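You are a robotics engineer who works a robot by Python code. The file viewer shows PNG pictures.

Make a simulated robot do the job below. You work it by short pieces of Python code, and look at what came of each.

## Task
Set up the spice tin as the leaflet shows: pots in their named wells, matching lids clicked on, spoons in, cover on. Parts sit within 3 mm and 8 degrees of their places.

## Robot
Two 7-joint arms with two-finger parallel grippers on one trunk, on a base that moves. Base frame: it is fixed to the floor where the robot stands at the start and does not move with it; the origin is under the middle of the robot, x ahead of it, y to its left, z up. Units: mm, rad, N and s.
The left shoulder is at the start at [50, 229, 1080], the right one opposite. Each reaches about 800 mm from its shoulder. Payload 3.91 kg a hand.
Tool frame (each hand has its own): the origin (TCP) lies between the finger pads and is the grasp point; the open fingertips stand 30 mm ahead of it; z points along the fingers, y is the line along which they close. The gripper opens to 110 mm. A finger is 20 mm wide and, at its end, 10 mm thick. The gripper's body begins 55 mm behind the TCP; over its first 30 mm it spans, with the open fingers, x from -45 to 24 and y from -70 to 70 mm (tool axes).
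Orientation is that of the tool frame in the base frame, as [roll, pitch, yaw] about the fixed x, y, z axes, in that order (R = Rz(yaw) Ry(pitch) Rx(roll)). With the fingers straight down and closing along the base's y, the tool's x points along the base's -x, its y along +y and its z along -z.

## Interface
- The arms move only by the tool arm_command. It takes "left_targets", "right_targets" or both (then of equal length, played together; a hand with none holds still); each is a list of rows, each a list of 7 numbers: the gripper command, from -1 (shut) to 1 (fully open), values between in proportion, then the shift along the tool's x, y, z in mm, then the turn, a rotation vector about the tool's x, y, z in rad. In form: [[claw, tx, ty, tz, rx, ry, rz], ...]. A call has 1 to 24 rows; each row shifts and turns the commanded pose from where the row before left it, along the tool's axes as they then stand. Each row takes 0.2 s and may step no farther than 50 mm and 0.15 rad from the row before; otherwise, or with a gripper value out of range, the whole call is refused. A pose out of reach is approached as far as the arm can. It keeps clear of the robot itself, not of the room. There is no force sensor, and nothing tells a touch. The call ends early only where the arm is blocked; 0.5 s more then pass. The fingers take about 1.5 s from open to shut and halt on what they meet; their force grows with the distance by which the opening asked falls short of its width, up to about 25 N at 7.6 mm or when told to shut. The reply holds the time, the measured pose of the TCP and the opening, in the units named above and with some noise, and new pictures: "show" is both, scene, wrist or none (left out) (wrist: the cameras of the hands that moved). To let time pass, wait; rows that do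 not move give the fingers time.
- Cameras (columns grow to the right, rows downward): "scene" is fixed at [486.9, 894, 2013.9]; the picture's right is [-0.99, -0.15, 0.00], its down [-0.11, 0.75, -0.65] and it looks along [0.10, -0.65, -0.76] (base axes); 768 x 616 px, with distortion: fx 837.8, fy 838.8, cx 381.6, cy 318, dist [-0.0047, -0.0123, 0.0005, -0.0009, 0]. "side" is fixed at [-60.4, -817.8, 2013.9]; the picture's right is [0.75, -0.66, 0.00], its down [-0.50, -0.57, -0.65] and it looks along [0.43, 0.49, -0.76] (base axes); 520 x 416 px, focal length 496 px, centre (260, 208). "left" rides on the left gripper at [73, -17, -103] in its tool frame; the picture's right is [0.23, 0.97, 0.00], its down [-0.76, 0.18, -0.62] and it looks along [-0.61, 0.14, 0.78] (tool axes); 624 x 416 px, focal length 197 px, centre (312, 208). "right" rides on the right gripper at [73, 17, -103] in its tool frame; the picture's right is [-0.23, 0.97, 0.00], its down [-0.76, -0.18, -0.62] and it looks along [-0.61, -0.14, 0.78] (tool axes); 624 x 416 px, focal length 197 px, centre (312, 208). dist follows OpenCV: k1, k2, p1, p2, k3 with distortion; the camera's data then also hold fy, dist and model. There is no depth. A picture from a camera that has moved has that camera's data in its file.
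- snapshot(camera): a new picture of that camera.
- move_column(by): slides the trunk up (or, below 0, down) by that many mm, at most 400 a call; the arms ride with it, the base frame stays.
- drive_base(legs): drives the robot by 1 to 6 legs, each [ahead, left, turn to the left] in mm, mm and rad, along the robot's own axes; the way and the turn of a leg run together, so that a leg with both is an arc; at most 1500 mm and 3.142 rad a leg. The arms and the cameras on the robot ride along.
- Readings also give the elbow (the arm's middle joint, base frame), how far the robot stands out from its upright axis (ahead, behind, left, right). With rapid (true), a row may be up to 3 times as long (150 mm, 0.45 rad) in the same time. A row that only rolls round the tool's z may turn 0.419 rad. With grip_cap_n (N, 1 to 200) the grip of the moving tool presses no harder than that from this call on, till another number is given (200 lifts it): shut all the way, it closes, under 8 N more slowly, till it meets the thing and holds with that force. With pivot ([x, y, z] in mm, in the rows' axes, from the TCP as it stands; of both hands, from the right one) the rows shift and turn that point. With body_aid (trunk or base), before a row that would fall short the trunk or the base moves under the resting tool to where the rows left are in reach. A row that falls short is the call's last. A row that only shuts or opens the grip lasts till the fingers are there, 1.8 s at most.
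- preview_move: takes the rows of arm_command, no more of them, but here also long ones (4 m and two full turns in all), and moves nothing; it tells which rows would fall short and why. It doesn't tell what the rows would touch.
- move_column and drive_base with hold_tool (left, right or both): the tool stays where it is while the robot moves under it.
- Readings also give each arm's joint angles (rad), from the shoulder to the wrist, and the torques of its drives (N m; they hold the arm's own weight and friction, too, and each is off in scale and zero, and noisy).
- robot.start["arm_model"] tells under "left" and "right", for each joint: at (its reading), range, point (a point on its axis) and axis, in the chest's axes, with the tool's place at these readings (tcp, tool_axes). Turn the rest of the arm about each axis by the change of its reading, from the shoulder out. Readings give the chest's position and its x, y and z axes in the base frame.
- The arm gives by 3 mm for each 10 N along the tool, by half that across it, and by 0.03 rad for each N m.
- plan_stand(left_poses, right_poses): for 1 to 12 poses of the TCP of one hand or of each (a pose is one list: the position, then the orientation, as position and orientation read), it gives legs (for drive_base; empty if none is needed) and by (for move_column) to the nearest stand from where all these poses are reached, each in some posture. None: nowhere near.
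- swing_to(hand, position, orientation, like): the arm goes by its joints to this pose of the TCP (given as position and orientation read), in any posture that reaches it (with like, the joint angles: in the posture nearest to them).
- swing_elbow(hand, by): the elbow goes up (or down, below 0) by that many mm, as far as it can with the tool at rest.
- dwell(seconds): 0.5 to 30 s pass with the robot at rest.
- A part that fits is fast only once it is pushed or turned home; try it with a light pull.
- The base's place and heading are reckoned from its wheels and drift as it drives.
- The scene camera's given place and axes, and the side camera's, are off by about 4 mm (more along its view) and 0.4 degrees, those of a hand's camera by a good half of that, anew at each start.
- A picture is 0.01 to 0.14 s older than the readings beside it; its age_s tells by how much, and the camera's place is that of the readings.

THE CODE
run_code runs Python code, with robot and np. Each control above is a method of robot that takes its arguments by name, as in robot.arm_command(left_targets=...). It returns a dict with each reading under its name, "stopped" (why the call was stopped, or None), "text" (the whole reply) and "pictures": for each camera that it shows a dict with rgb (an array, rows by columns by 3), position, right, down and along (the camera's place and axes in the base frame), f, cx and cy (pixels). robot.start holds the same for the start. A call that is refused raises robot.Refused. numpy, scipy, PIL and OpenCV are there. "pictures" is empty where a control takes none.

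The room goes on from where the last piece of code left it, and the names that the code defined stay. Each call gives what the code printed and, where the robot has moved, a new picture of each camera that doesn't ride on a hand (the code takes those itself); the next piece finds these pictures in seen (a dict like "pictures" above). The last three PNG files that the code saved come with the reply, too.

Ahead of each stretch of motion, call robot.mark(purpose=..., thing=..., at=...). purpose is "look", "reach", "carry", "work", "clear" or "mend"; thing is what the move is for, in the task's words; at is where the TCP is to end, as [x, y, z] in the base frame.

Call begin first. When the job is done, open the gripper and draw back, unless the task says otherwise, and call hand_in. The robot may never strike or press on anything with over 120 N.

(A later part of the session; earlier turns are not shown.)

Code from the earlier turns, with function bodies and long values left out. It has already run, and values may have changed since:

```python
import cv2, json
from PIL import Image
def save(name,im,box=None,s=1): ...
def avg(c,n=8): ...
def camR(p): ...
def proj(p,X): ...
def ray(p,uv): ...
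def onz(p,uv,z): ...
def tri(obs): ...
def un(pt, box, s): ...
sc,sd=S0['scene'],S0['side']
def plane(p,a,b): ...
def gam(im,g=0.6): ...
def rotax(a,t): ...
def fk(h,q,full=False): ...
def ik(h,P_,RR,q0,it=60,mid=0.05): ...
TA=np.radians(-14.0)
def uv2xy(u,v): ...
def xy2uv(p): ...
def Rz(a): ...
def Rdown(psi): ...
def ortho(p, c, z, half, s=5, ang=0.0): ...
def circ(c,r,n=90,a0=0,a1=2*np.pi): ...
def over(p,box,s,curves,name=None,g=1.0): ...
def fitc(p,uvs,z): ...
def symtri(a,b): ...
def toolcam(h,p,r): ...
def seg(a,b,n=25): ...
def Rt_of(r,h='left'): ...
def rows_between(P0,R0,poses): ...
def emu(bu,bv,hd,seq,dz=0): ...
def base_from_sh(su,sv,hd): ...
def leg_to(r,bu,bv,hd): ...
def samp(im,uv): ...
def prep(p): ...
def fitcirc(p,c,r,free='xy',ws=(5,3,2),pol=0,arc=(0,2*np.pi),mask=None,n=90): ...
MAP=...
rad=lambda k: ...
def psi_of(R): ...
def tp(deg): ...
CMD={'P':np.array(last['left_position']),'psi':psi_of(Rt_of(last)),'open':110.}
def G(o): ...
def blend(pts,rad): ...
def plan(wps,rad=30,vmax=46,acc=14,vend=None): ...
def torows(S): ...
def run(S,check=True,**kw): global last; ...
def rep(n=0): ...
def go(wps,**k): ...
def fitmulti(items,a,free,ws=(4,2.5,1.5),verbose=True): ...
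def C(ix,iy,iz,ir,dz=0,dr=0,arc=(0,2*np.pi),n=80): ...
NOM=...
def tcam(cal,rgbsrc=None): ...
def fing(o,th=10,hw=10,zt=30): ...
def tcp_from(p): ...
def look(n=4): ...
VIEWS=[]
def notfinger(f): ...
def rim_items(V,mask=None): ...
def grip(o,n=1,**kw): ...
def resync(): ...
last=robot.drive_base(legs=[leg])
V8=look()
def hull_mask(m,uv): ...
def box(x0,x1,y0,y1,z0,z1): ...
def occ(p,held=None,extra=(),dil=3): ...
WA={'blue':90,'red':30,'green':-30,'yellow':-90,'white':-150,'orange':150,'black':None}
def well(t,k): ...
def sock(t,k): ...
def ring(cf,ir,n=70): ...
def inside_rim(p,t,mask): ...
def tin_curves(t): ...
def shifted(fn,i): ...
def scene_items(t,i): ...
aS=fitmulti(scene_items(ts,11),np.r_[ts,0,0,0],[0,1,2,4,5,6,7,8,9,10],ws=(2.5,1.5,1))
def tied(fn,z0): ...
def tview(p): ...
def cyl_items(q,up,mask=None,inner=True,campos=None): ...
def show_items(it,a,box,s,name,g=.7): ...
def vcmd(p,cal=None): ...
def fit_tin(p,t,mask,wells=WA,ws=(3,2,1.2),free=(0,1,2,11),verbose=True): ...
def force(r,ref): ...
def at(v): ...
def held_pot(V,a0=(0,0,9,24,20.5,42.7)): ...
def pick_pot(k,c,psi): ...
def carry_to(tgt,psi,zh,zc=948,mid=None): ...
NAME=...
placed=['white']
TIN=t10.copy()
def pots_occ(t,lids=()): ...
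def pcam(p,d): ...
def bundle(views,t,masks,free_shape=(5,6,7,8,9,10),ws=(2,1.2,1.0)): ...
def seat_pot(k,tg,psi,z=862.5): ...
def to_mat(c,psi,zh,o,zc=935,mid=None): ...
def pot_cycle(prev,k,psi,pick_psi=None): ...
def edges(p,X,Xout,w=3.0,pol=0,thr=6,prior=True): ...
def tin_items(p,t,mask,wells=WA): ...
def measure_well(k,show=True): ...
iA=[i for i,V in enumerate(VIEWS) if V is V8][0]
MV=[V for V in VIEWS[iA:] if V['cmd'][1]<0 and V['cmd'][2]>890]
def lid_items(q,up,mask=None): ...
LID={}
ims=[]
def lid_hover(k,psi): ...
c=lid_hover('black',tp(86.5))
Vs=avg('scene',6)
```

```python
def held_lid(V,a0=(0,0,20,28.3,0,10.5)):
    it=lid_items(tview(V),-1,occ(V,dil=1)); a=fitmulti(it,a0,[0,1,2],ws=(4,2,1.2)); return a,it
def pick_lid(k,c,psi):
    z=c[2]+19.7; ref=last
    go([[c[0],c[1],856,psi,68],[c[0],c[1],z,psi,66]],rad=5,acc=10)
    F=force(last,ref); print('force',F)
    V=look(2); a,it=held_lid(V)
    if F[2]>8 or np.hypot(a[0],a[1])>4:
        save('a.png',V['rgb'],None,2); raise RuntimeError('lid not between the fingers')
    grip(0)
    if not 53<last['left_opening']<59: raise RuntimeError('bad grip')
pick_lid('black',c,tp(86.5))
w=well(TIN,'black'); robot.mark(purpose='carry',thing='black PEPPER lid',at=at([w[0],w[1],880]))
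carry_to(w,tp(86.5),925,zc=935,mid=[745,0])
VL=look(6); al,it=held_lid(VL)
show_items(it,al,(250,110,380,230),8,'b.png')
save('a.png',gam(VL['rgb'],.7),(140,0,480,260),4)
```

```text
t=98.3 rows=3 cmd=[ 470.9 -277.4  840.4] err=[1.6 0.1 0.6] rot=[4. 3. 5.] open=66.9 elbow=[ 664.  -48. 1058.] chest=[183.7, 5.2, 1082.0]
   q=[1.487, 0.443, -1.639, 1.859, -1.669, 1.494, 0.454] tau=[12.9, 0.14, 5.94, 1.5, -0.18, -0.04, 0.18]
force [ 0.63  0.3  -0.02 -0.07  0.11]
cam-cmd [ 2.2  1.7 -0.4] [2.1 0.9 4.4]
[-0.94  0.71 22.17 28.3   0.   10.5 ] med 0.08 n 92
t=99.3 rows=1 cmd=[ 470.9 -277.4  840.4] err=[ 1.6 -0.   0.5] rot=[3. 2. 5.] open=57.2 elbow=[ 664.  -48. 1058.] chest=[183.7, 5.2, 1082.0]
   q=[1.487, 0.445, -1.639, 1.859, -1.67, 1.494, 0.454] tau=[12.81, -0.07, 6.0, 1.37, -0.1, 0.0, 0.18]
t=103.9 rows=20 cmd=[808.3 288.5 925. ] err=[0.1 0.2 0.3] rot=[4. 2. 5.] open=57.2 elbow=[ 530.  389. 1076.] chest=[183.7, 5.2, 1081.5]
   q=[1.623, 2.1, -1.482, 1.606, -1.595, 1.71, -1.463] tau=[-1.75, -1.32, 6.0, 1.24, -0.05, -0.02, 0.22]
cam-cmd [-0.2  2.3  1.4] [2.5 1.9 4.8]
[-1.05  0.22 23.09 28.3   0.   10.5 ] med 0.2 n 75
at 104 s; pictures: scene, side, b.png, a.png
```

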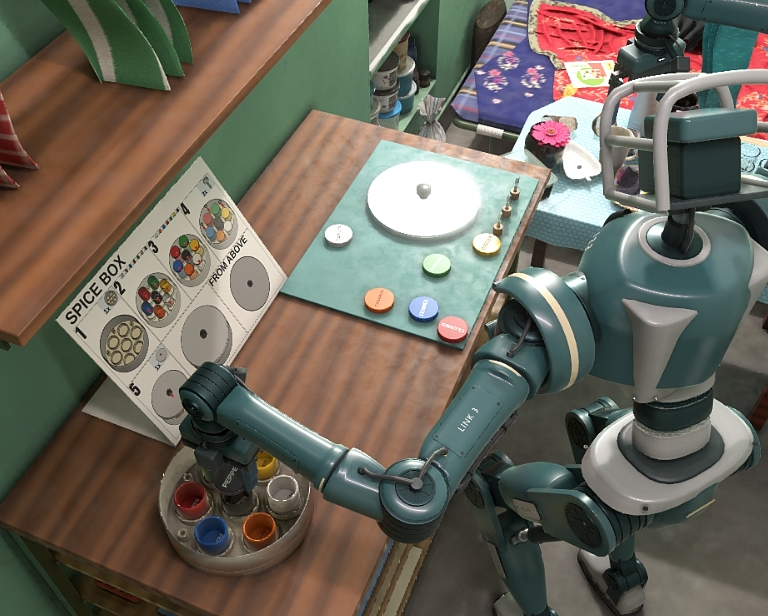

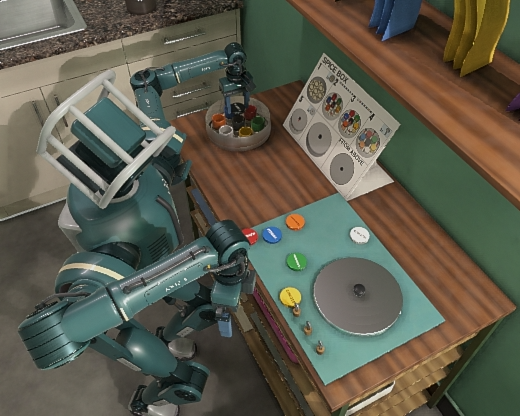

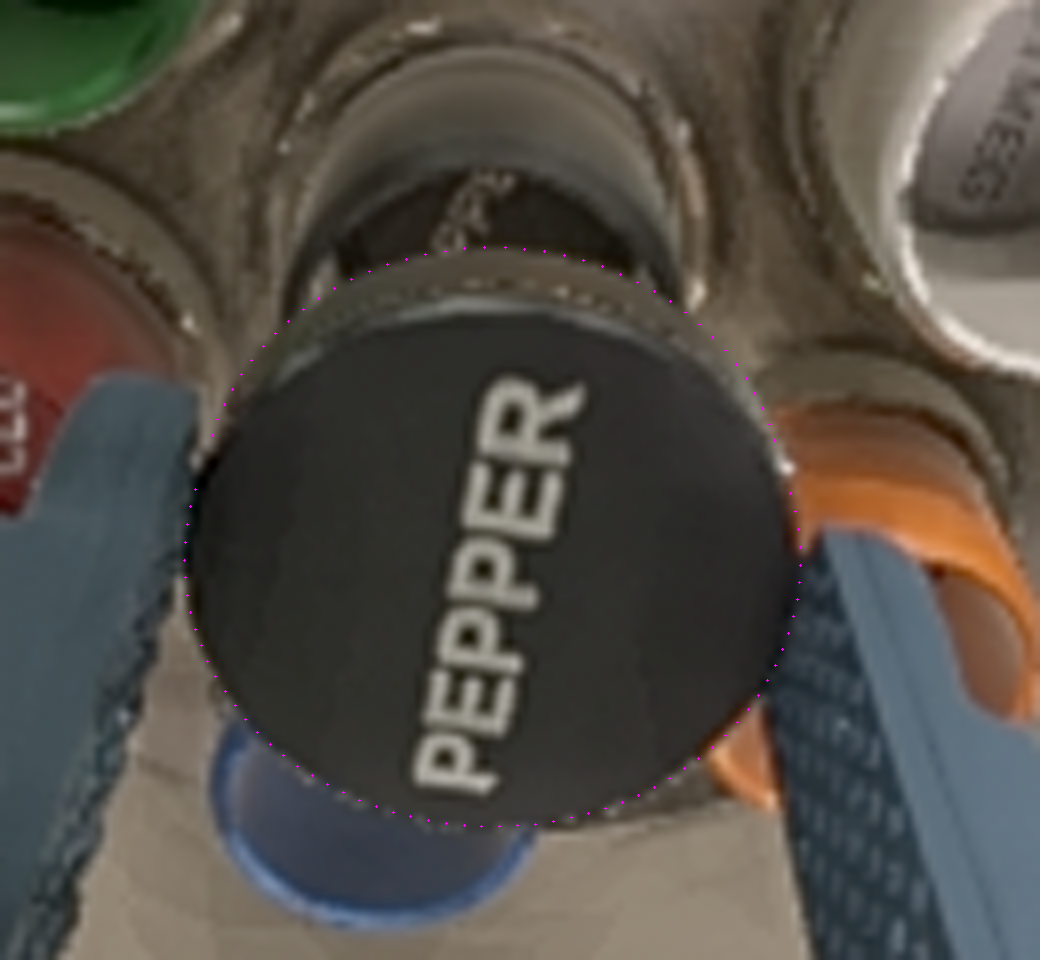

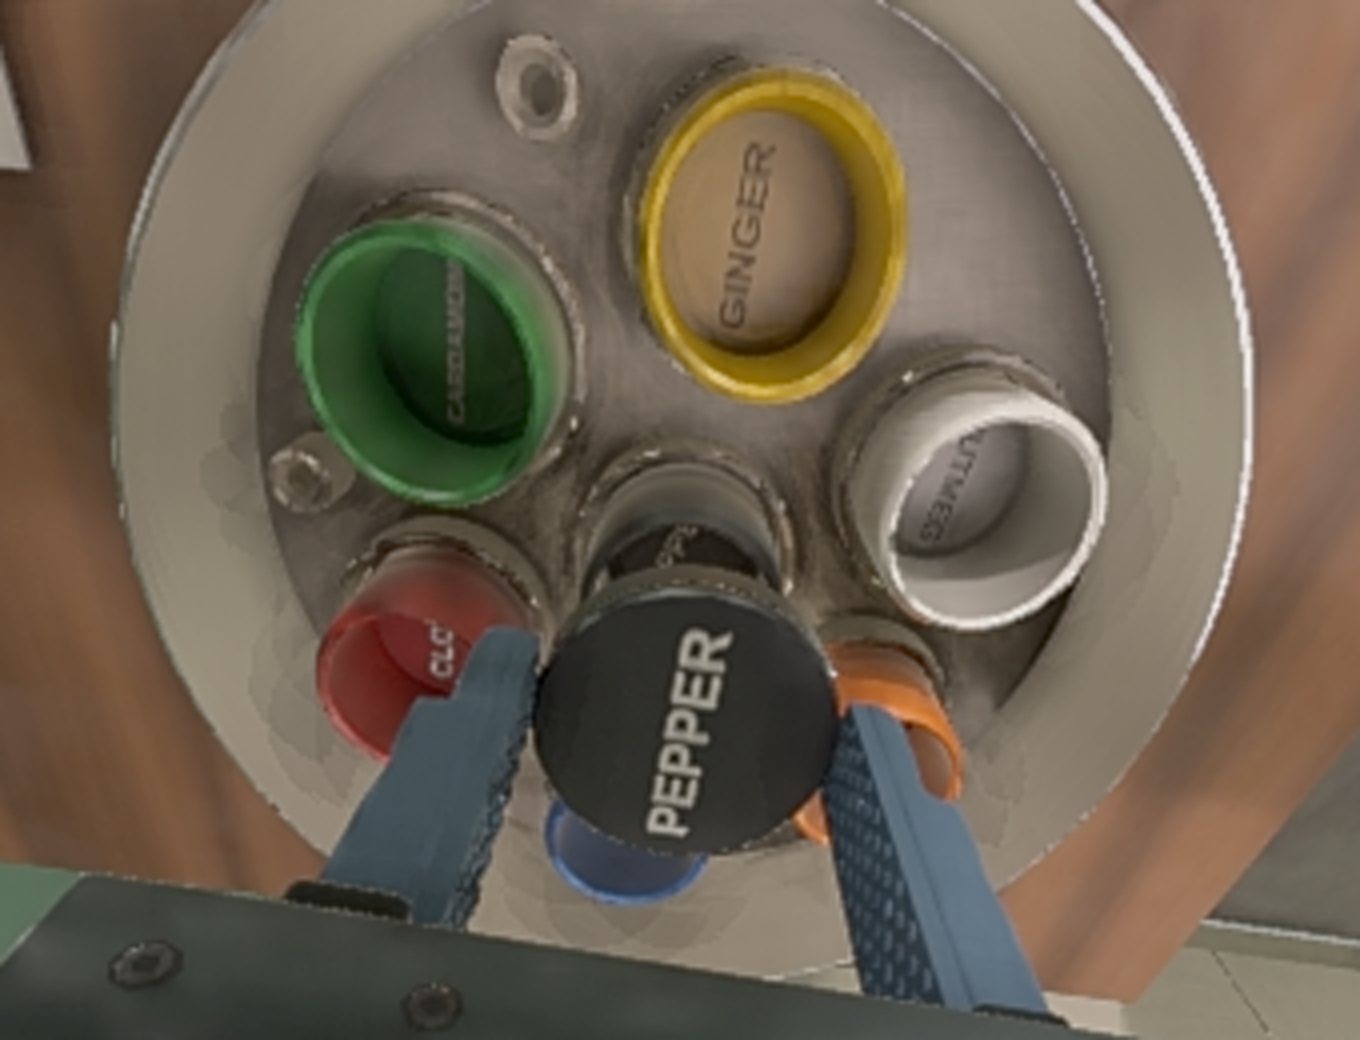

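```python
LR=28.6
lidded=[]
PO={k:np.zeros(2) for k in WA}   # offsets of the pots from the lattice
ZP=41.5; ZL=None                  # pot rim / lid top above the wells' rings
def potc(t,k):
    w=well(t,k); return np.array([w[0]+PO[k][0],w[1]+PO[k][1],t[3]+ZP])
def body(t,k):
    c=potc(t,k)
    if k in lidded: return [np.vstack([circ([c[0],c[1],t[3]+ZL-11],LR,24),circ([c[0],c[1],t[3]+ZL],LR,24)])]
    return []
def top_items(q,t,held,keys=None):
    """items over a=[x,y,ang,z]+tin params"""
    it=[]
    for k in (keys or WA):
        c=potc(t,k); dk=np.linalg.norm((c-q['position'])[:2])
        ex=sum([body(t,j) for j in lidded if j!=k and (k not in lidded or np.linalg.norm((potc(t,j)-q['position'])[:2])<dk)],[])
        m=inside_rim(q,t,occ(q,held,ex,dil=2))
        if k in lidded:
            f=lambda tt,k=k:np.r_[potc(tt,k)[:2],tt[3]+ZL,LR,0,10.5]
            its=lid_items(q,1,m)[1:]
        else:
            f=lambda tt,k=k:np.r_[potc(tt,k),23.6,20.5,42.7]
            its=[x for i,x in enumerate(cyl_items(q,1,m)) if i in (1,4)]
        it+=[(p,(lambda tt,fn=fn,f=f:fn(f(tt))),pol,mm) for p,fn,pol,mm in its]
    return it
def fit_top(q,t,held,free=(0,1,2,11),ws=(3,2,1.2),keys=None,verbose=False):
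    it=[(p,tied(fn,0),pol,m) for p,fn,pol,m in top_items(q,t,held,keys)]
    a=fitmulti(it,np.r_[t,0],free,ws=ws,verbose=verbose); t=a[:11].copy(); t[[3,6,9]]+=a[11]; return t
HL=(29.2,22,35)
q=vcmd(VL); t=fit_top(q,TIN,HL,ws=(4,2.5,1.5),verbose=True); print(t[:4])
for k in WA:
    tk=fit_top(q,t,HL,free=(0,1),keys=[k],ws=(2,1.2)); print(k,(tk[:2]-t[:2]).round(2))
tt=fit_tin(q,t,occ(q,HL,pots_occ(t)),ws=(2,1.2)); print('tin by rings',tt[:4])
show_items(top_items(q,t,HL),t,(140,0,480,260),4,'a.png')
al,it=held_lid(VL,(0,0,23,LR,0,10.5))
```

```text
[809.15 288.78  -0.31 814.42  71.88  27.61 862.05 114.92  96.44 820.49   5.61  -6.99] med 0.43 n 509
[809.14579643 288.77616605  -0.31178167 807.43259326]
blue [0.24 0.83]
red [0.28 0.74]
green [-1.05 -0.21]
yellow [-0.47  0.18]
white [ 0.16 -0.15]
orange [ 2.42 -3.42]
black [-0.35 -0.77]
[808.8  288.49  -0.31 807.43  71.88  27.61 855.06 114.92  96.44 813.5    5.61  -1.93] med 0.5 n 23
tin by rings [808.79919726 288.4948746   -0.30732161 805.50739507]
[-1.79  0.39 24.36 28.6   0.   10.5 ] med 0.2 n 77
at 104 s; pictures: a.png
```

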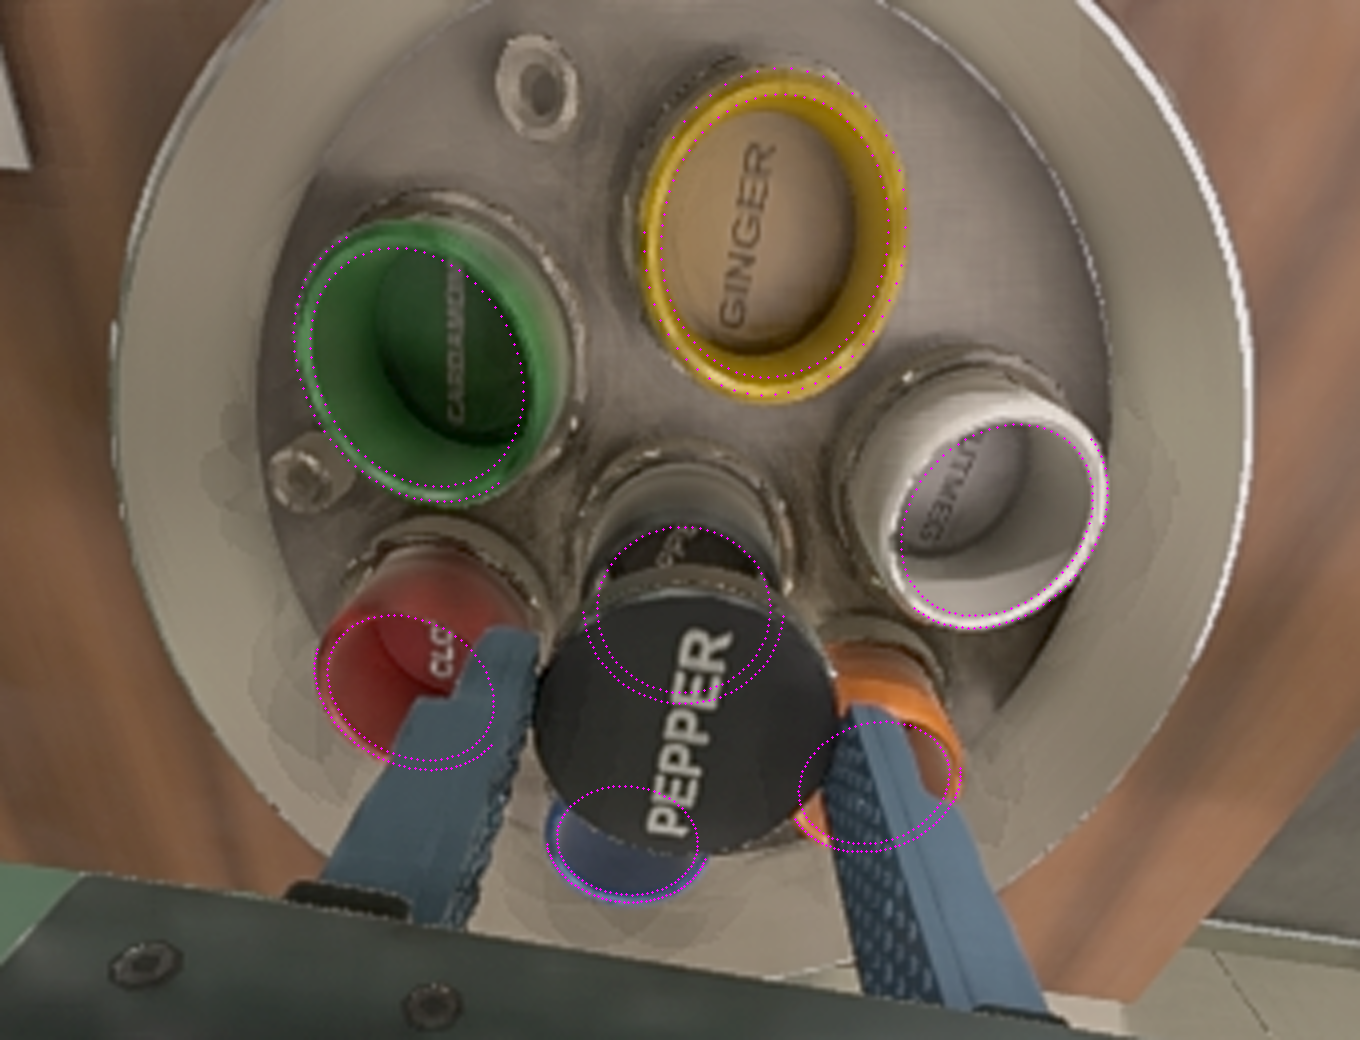

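```python
ZP=34.6; t[[3,6,9]]+=6.99; TIN=t.copy()
# scene camera check
tS=aS[:11].copy(); tS[5:]=[27.8,863.82,115.98,97.72,820.35,6.05]
for k in WA:
    w=well(tS,k); it=[(sc|{'rgb':Vs['rgb'],'spl':prep(Vs)},C(0,1,2,3,n=60),(1,.8),None)]
    a_=fitmulti(it,[w[0],w[1],tS[3]+ZP,22.2],[0,1],ws=(2.5,1.5),verbose=False); print(k,(a_[:2]-w[:2]).round(1))
off=Rdown(CMD['psi'])@np.array([-1.5,.3,0]); tg=well(t,'black')+[-.3,-.4,0]-off; print(tg)
go([[tg[0],tg[1],905,tp(86.5),0],[tg[0],tg[1],889,tp(86.5),0]],rad=5)
VL2=look(6); q=vcmd(VL2); t2_=fit_top(q,t,HL,ws=(3,2,1.2),verbose=True)
print('delta',(well(t2_,'black')+[-.3,-.4,0]-off-CMD['P']).round(2))
show_items(top_items(q,t2_,HL),t2_,(140,0,480,260),4,'a.png')
save('b.png',gam(VL2['rgb'],.6),(260,100,380,220),9)
```

```text
blue [0.2 1.9]
red [-0.1  2.4]
green [-0.5  0.5]
yellow [0.5 1.7]
white [1.2 0.9]
orange [0.2 1.2]
black [ 0.3 -1.6]
[808.68085282 286.85537888 814.42259326]
t=104.9 rows=3 cmd=[808.7 286.9 889. ] err=[-0.6  0.   0.9] rot=[3. 4. 5.] open=57.2 elbow=[ 524.  388. 1074.] chest=[183.7, 5.2, 1081.5]
   q=[1.616, 2.103, -1.592, 1.614, -1.595, 1.592, -1.457] tau=[-1.42, -0.05, 5.85, 0.66, -0.06, -0.05, 0.14]
cam-cmd [ 0.4  2.3 -0. ] [2.7 1.9 2.9]
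[808.97 289.61  -0.31 814.42  71.88  27.61 862.05 114.92  96.44 820.49   5.61   0.14] med 0.32 n 375
delta [ -0.18   0.83 -74.44]
at 105 s; pictures: scene, side, a.png, b.png
```

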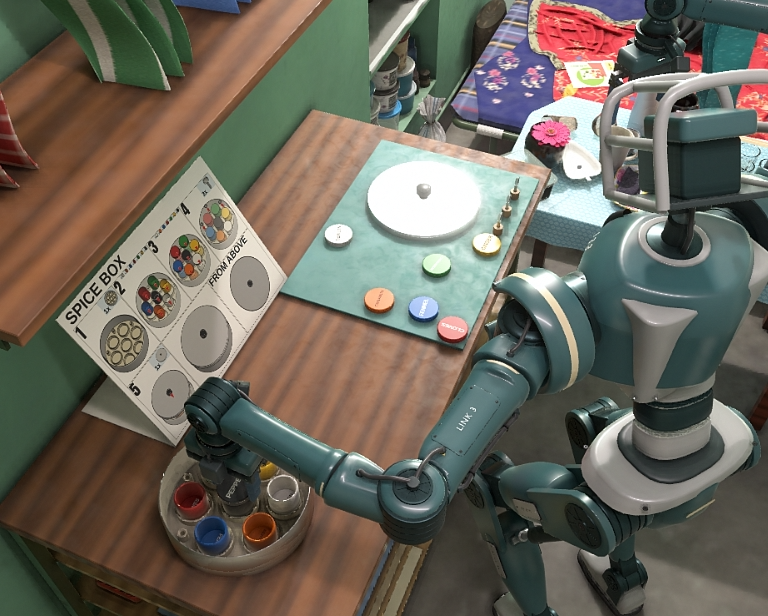

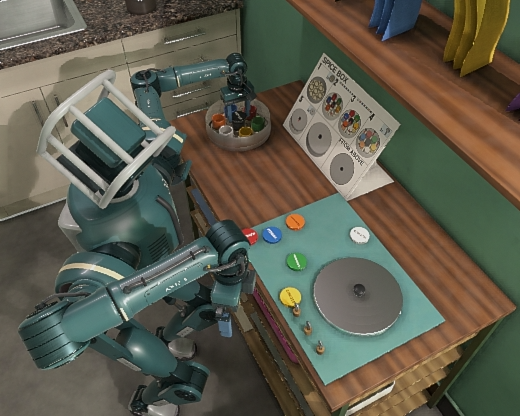

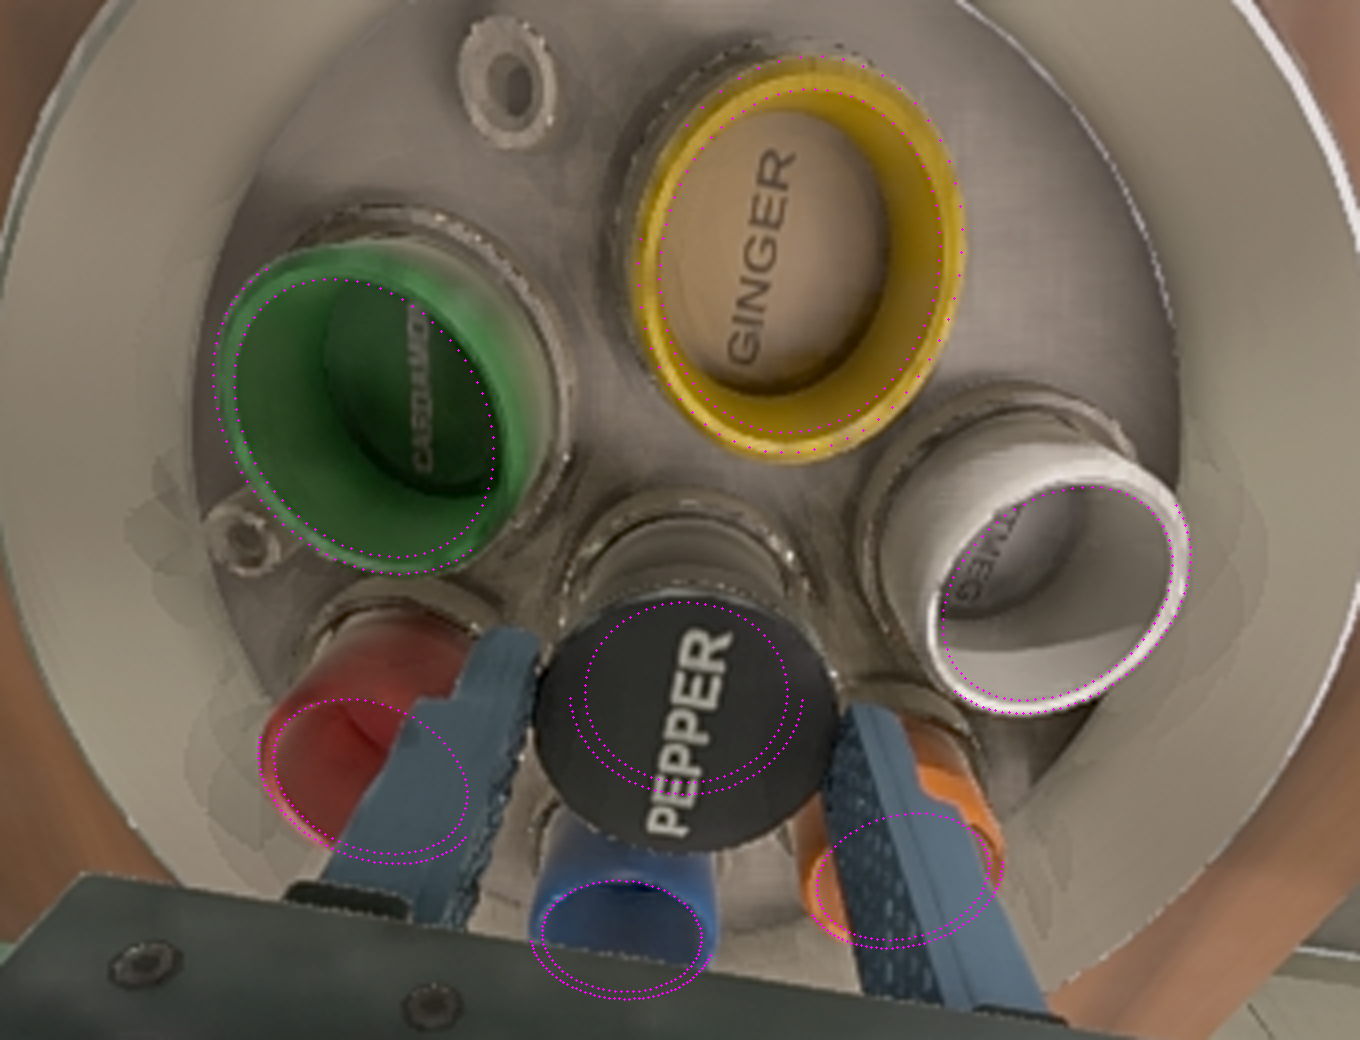

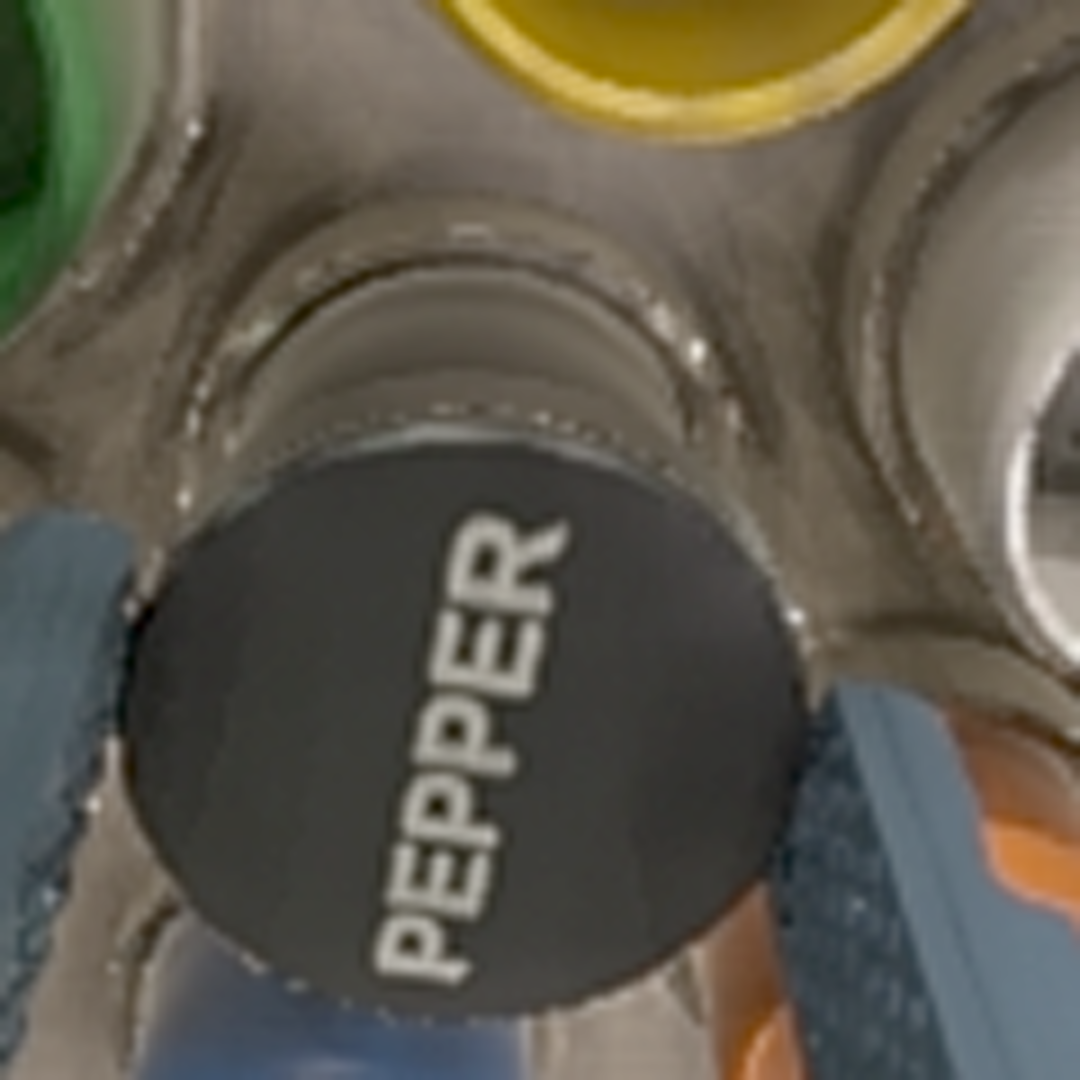

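```python
robot.mark(purpose='work',thing='black PEPPER lid',at=at([tg[0],tg[1],875]))
tg=well(t2_,'black')+[-.3,-.4,0]-off; ref=last; tb_=t2_.copy()
def state(ref,tb,show=None):
    V=look(3); q=vcmd(V); F=force(last,ref)
    tt=tb.copy(); tt[[3,6,9]]-=last['left_position'][2]-CMD['P'][2]-(ref['left_position'][2]-refz)
    tt=fit_top(q,tt,HL,ws=(3,2,1.2)); a,_=held_lid(V,al)
    print('   STATE cmd z',CMD['P'][2].round(1),'defl',(tb[3]-tt[3]).round(1),'shift',(tt[:2]-tb[:2]).round(1),'lid top above ring',(CMD['P'][2]-a[2]-tt[3]).round(1),'F',F)
    return V,F,tt
refz=CMD['P'][2]; PR=[]
for z in [878,874,870.5]:
    go([[tg[0],tg[1],z,tp(86.5),0]],acc=6)
    V,F,tt=state(ref,tb_); PR.append(V)
    if F[2]>22: break
Image.fromarray(np.hstack([cv2.resize(gam(V['rgb'],.6)[110:220,265:375],None,fx=5,fy=5,interpolation=cv2.INTER_CUBIC) for V in PR])).save('a.png')
```

```text
t=106.0 rows=3 cmd=[808.5 287.7 878. ] err=[ 0.6 -0.5  0.5] rot=[3. 4. 5.] open=57.2 elbow=[ 525.  391. 1068.] chest=[184.1, 6.1, 1082.1]
   q=[1.656, 2.107, -1.648, 1.611, -1.616, 1.573, -1.461] tau=[-1.64, -0.86, 6.33, 1.41, -0.08, 0.09, 0.12]
cam-cmd [ 1.4  1.5 -0.9] [1.4 1.3 4.9]
[-1.8   0.39 24.24 28.6   0.   10.5 ] med 0.22 n 74
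   STATE cmd z 878.0 defl -0.5 shift [-0.4  0.1] lid top above ring 38.7 F [-0.9   1.74 -1.97 -0.27 -0.29]
t=106.6 rows=1 cmd=[808.5 287.7 874. ] err=[ 1.2 -1.9  4.3] rot=[4. 2. 5.] open=57.2 elbow=[ 524.  387. 1069.] chest=[184.9, 5.4, 1083.4]
   q=[1.655, 2.101, -1.653, 1.607, -1.616, 1.566, -1.459] tau=[-2.05, -0.89, 4.65, 1.43, 0.05, -0.3, 0.2]
cam-cmd [1.9 0.6 1.8] [ 2.6 -0.6  2.9]
[-1.77  0.44 24.16 28.6   0.   10.5 ] med 0.22 n 71
   STATE cmd z 874.0 defl 2.5 shift [-0.7  0.4] lid top above ring 37.8 F [-2.02  1.32  4.48 -0.26 -0.12]
t=107.2 rows=1 cmd=[808.5 287.7 870.5] err=[ 1.3 -1.6  5.2] rot=[ 2. -0.  4.] open=57.2 elbow=[ 524.  386. 1068.] chest=[184.6, 5.2, 1083.4]
   q=[1.655, 2.105, -1.656, 1.607, -1.616, 1.559, -1.461] tau=[-2.73, -1.19, 2.66, 0.58, -0.09, -0.18, 0.2]
cam-cmd [1.1 1.6 4.4] [ 1.  -1.9  3.2]
[-1.24  0.45 23.53 28.6   0.   10.5 ] med 0.23 n 66
   STATE cmd z 870.5 defl 4.9 shift [-0.4  0.3] lid top above ring 37.3 F [-2.54 -0.92 10.46  0.08 -0.37]
at 107 s; pictures: scene, side, a.png
```

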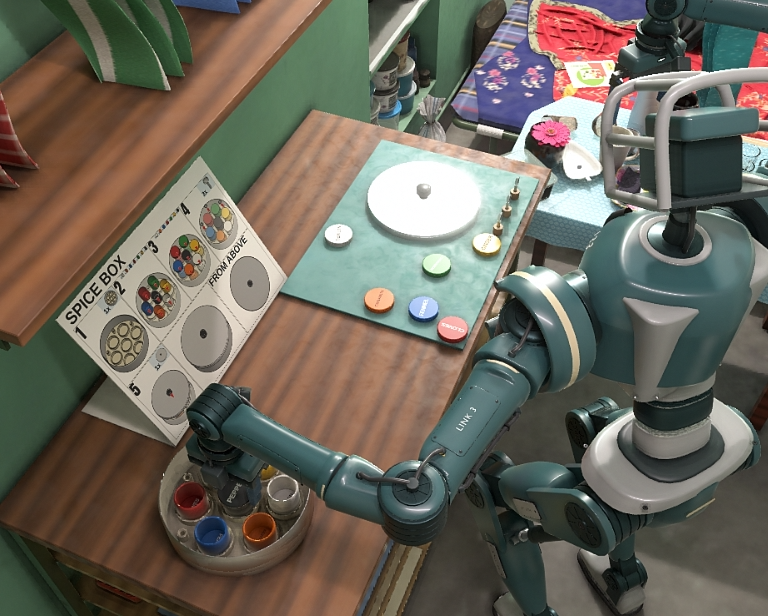

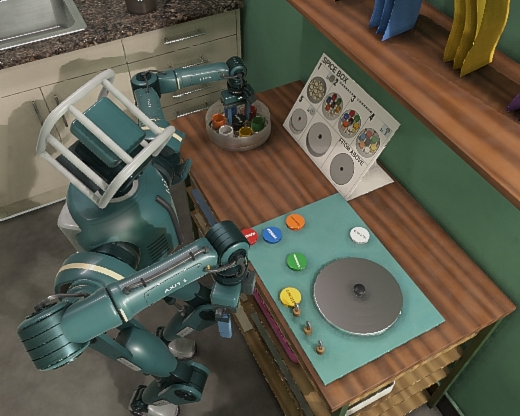

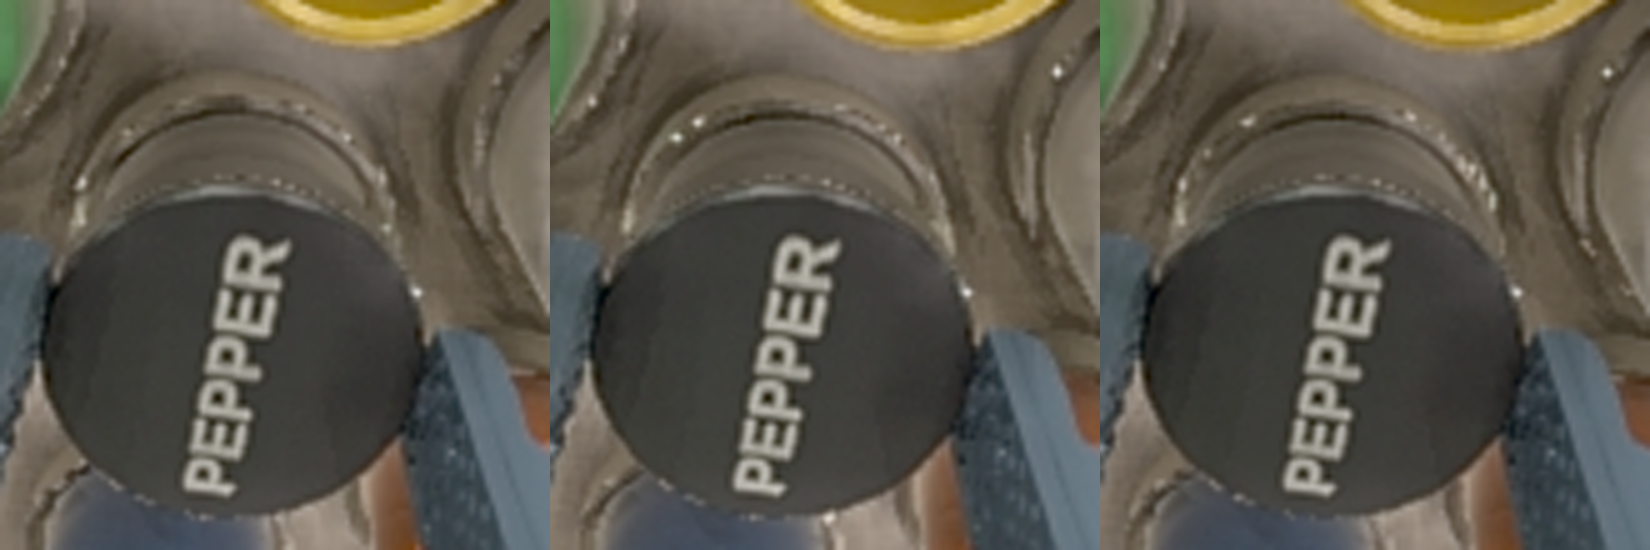

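```python
go([[tg[0],tg[1],866.5,tp(86.5),0]],acc=6)
V,F,tt=state(ref,tb_); PR.append(V)
Image.fromarray(np.hstack([cv2.resize(gam(V['rgb'],.6)[110:220,265:375],None,fx=7,fy=7,interpolation=cv2.INTER_CUBIC) for V in PR[-2:]])).save('a.png')
```

```text
t=107.7 rows=1 cmd=[808.5 287.7 866.5] err=[-0.1 -1.2  8.9] rot=[ 3. -6.  2.] open=57.2 elbow=[ 524.  386. 1068.] chest=[182.6, 4.6, 1082.9]
   q=[1.653, 2.105, -1.662, 1.609, -1.618, 1.552, -1.461] tau=[-3.43, -1.18, 1.02, 1.3, 0.27, -0.21, 0.18]
cam-cmd [ 0.4 -0.3  9.2] [ 3.8 -5.4  4.1]
[-1.66  0.37 23.19 28.6   0.   10.5 ] med 0.19 n 68
   STATE cmd z 866.5 defl 8.1 shift [-0.5  0.5] lid top above ring 36.8 F [-2.88  1.42 15.56 -0.07 -0.25]
at 108 s; pictures: scene, side, a.png
```

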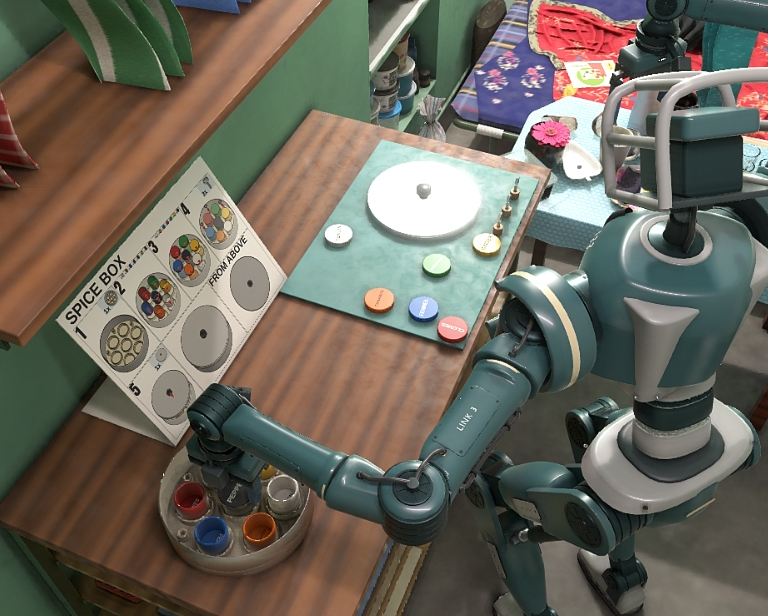

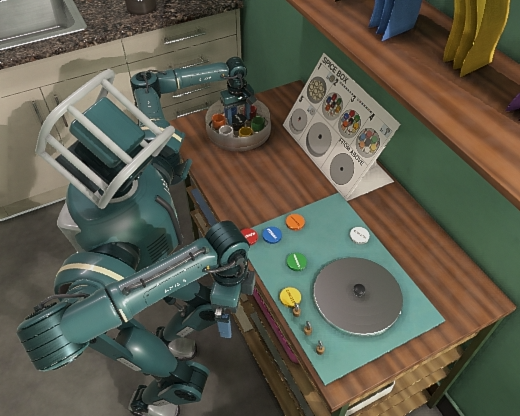

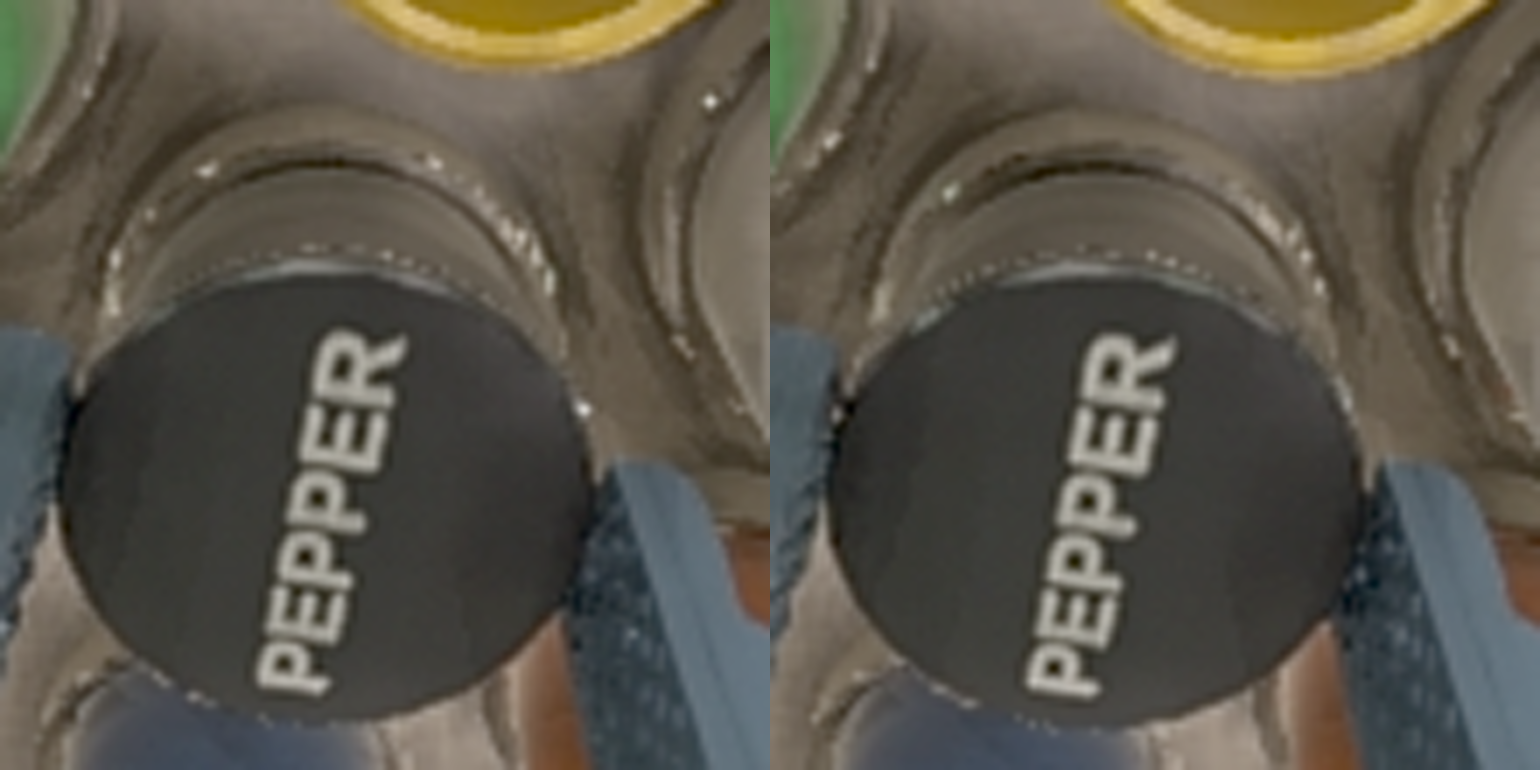

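```python
go([[tg[0],tg[1],884,tp(86.5),0]],acc=10)
V,F,tt=state(ref,tb_); PR.append(V)
Image.fromarray(np.hstack([cv2.resize(gam(V['rgb'],.6)[110:190,265:375],None,fx=7,fy=7,interpolation=cv2.INTER_CUBIC) for V in [VL2,PR[-1]]])).save('a.png')
def radial(V,a,rows=None):
    # brightness along the pot's near wall, as a function of depth below the lid's top (tool frame)
    q=tview(V); d=np.arctan2(NOM['position'][1]-a[1],NOM['position'][0]-a[0]); zs=np.arange(10,80,.5)
    X=np.array([[a[0]+24*np.cos(d+e),a[1]+24*np.sin(d+e),a[2]+z] for z in zs for e in np.linspace(-.6,.6,21)])
    return zs,samp(q['spl'],proj(q,X)).reshape(len(zs),-1,3).mean(1)
def plot(curves,name,W=1200,H=500):
    im=np.full((H,W,3),255,np.uint8); cols=[(255,0,0),(0,150,0),(0,0,255),(200,0,200),(0,0,0),(255,140,0)]
    x0,x1=curves[0][0][[0,-1]]; ym=max(c[1].max() for c in curves)*1.05
    for x in range(int(x0),int(x1),5):
        u=int((x-x0)/(x1-x0)*W); cv2.line(im,(u,0),(u,H),(220,220,220)); cv2.putText(im,str(x),(u,H-5),0,.5,(0,0,0))
    for (x,y),c in zip(curves,cols): cv2.polylines(im,[np.c_[(x-x0)/(x1-x0)*W,H-y/ym*H].astype(np.int32)],False,c,2)
    Image.fromarray(im).save(name)
plot([(lambda z:(z[0],z[1].mean(1)))(radial(V,al)) for V in [VL2,PR[0],PR[1],PR[-2],PR[-1]]],'b.png')
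Vs2=avg('scene',6); save('c.png',gam(Vs2['rgb'],.7),(200,450,280,530),10)
```

```text
t=108.7 rows=3 cmd=[808.5 287.7 884. ] err=[0.6 1.  0.2] rot=[ 1. -1.  2.] open=57.2 elbow=[ 524.  393. 1071.] chest=[184.0, 6.4, 1082.4]
   q=[1.641, 2.11, -1.62, 1.611, -1.607, 1.581, -1.464] tau=[-1.61, -1.45, 6.25, 0.61, -0.01, 0.07, 0.15]
cam-cmd [2.  3.2 0.6] [ 1.8 -3.5  5.4]
[-1.59  0.35 22.94 28.6   0.   10.5 ] med 0.17 n 68
   STATE cmd z 884.0 defl 1.5 shift [-0.7 -0.4] lid top above ring 48.0 F [-1.8  -0.54 -1.56  0.19 -0.41]
at 109 s; pictures: scene, side, a.png, b.png, c.png
```

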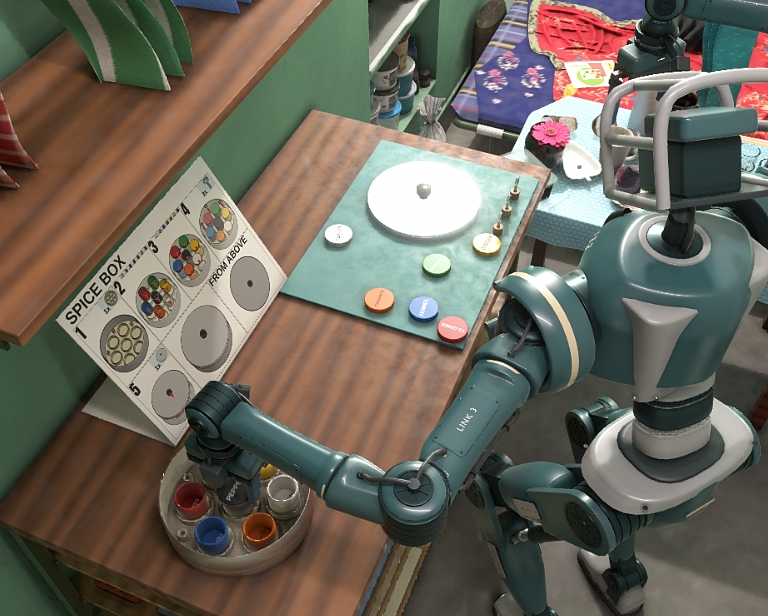

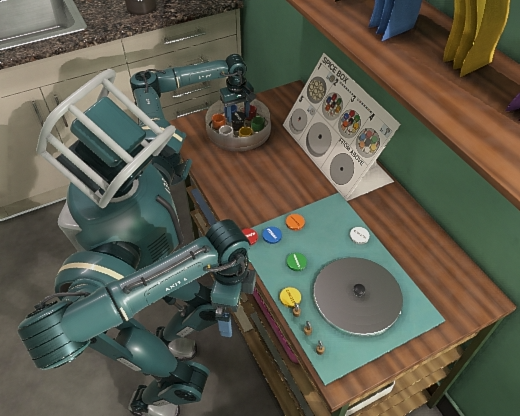

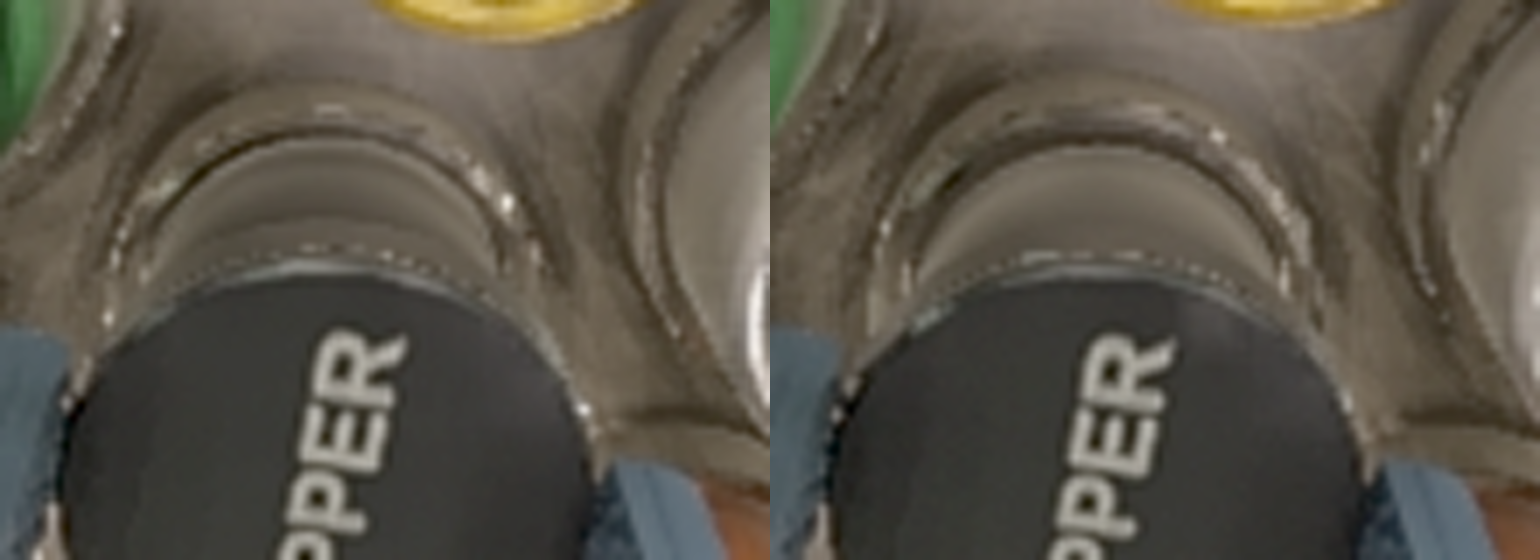

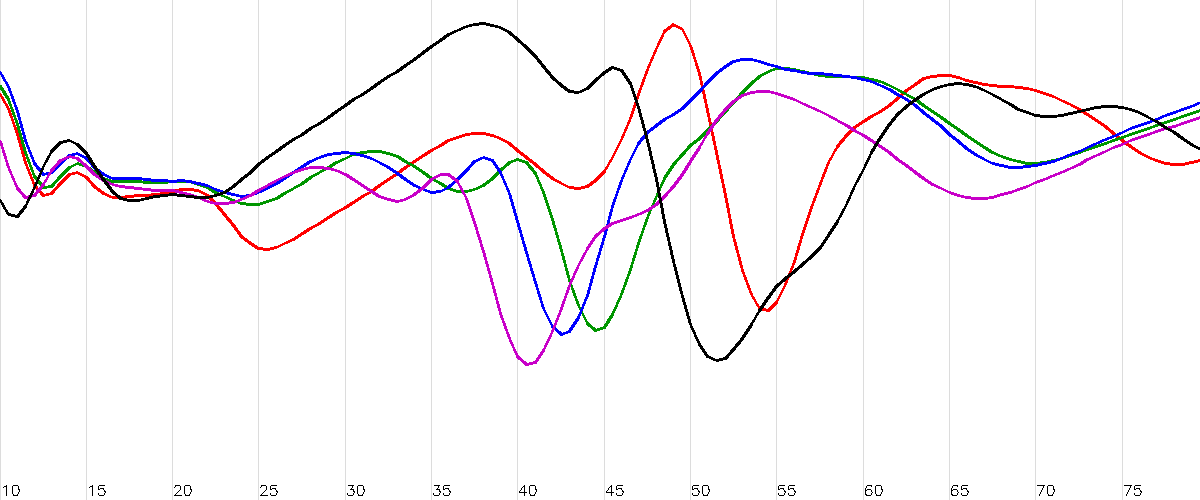

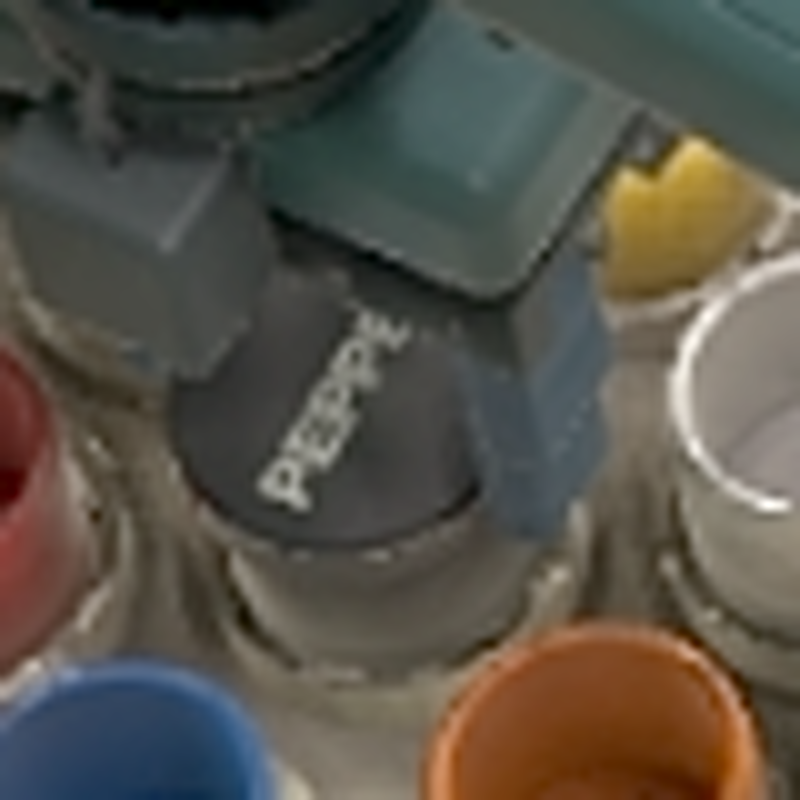

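```python
go([[tg[0],tg[1],890.5,tp(86.5),0]],acc=10)
V,F,tt=state(ref,tb_); PR.append(V)
Image.fromarray(np.hstack([cv2.resize(gam(V['rgb'],.6)[110:190,265:375],None,fx=7,fy=7,interpolation=cv2.INTER_CUBIC) for V in [VL2,PR[-1]]])).save('a.png')
plot([(lambda z:(z[0],z[1].mean(1)))(radial(V,al)) for V in [VL2,PR[-2],PR[-1]]],'b.png')
```

```text
t=109.3 rows=1 cmd=[808.5 287.7 890.5] err=[-1.8 -0.4  0.7] rot=[ 1. -2.  2.] open=57.2 elbow=[ 524.  390. 1075.] chest=[184.0, 6.3, 1082.5]
   q=[1.634, 2.11, -1.597, 1.618, -1.604, 1.599, -1.459] tau=[-1.62, -0.31, 6.11, 1.03, -0.04, 0.05, 0.2]
cam-cmd [-0.9  0.8  1.5] [ 0.4 -1.1  1.8]
[-1.57  0.4  22.79 28.6   0.   10.5 ] med 0.19 n 68
   STATE cmd z 890.5 defl 0.8 shift [ 0.3 -0.2] lid top above ring 54.0 F [-0.17  1.04 -1.11 -0.13 -0.11]
at 109 s; pictures: scene, side, a.png, b.png
```

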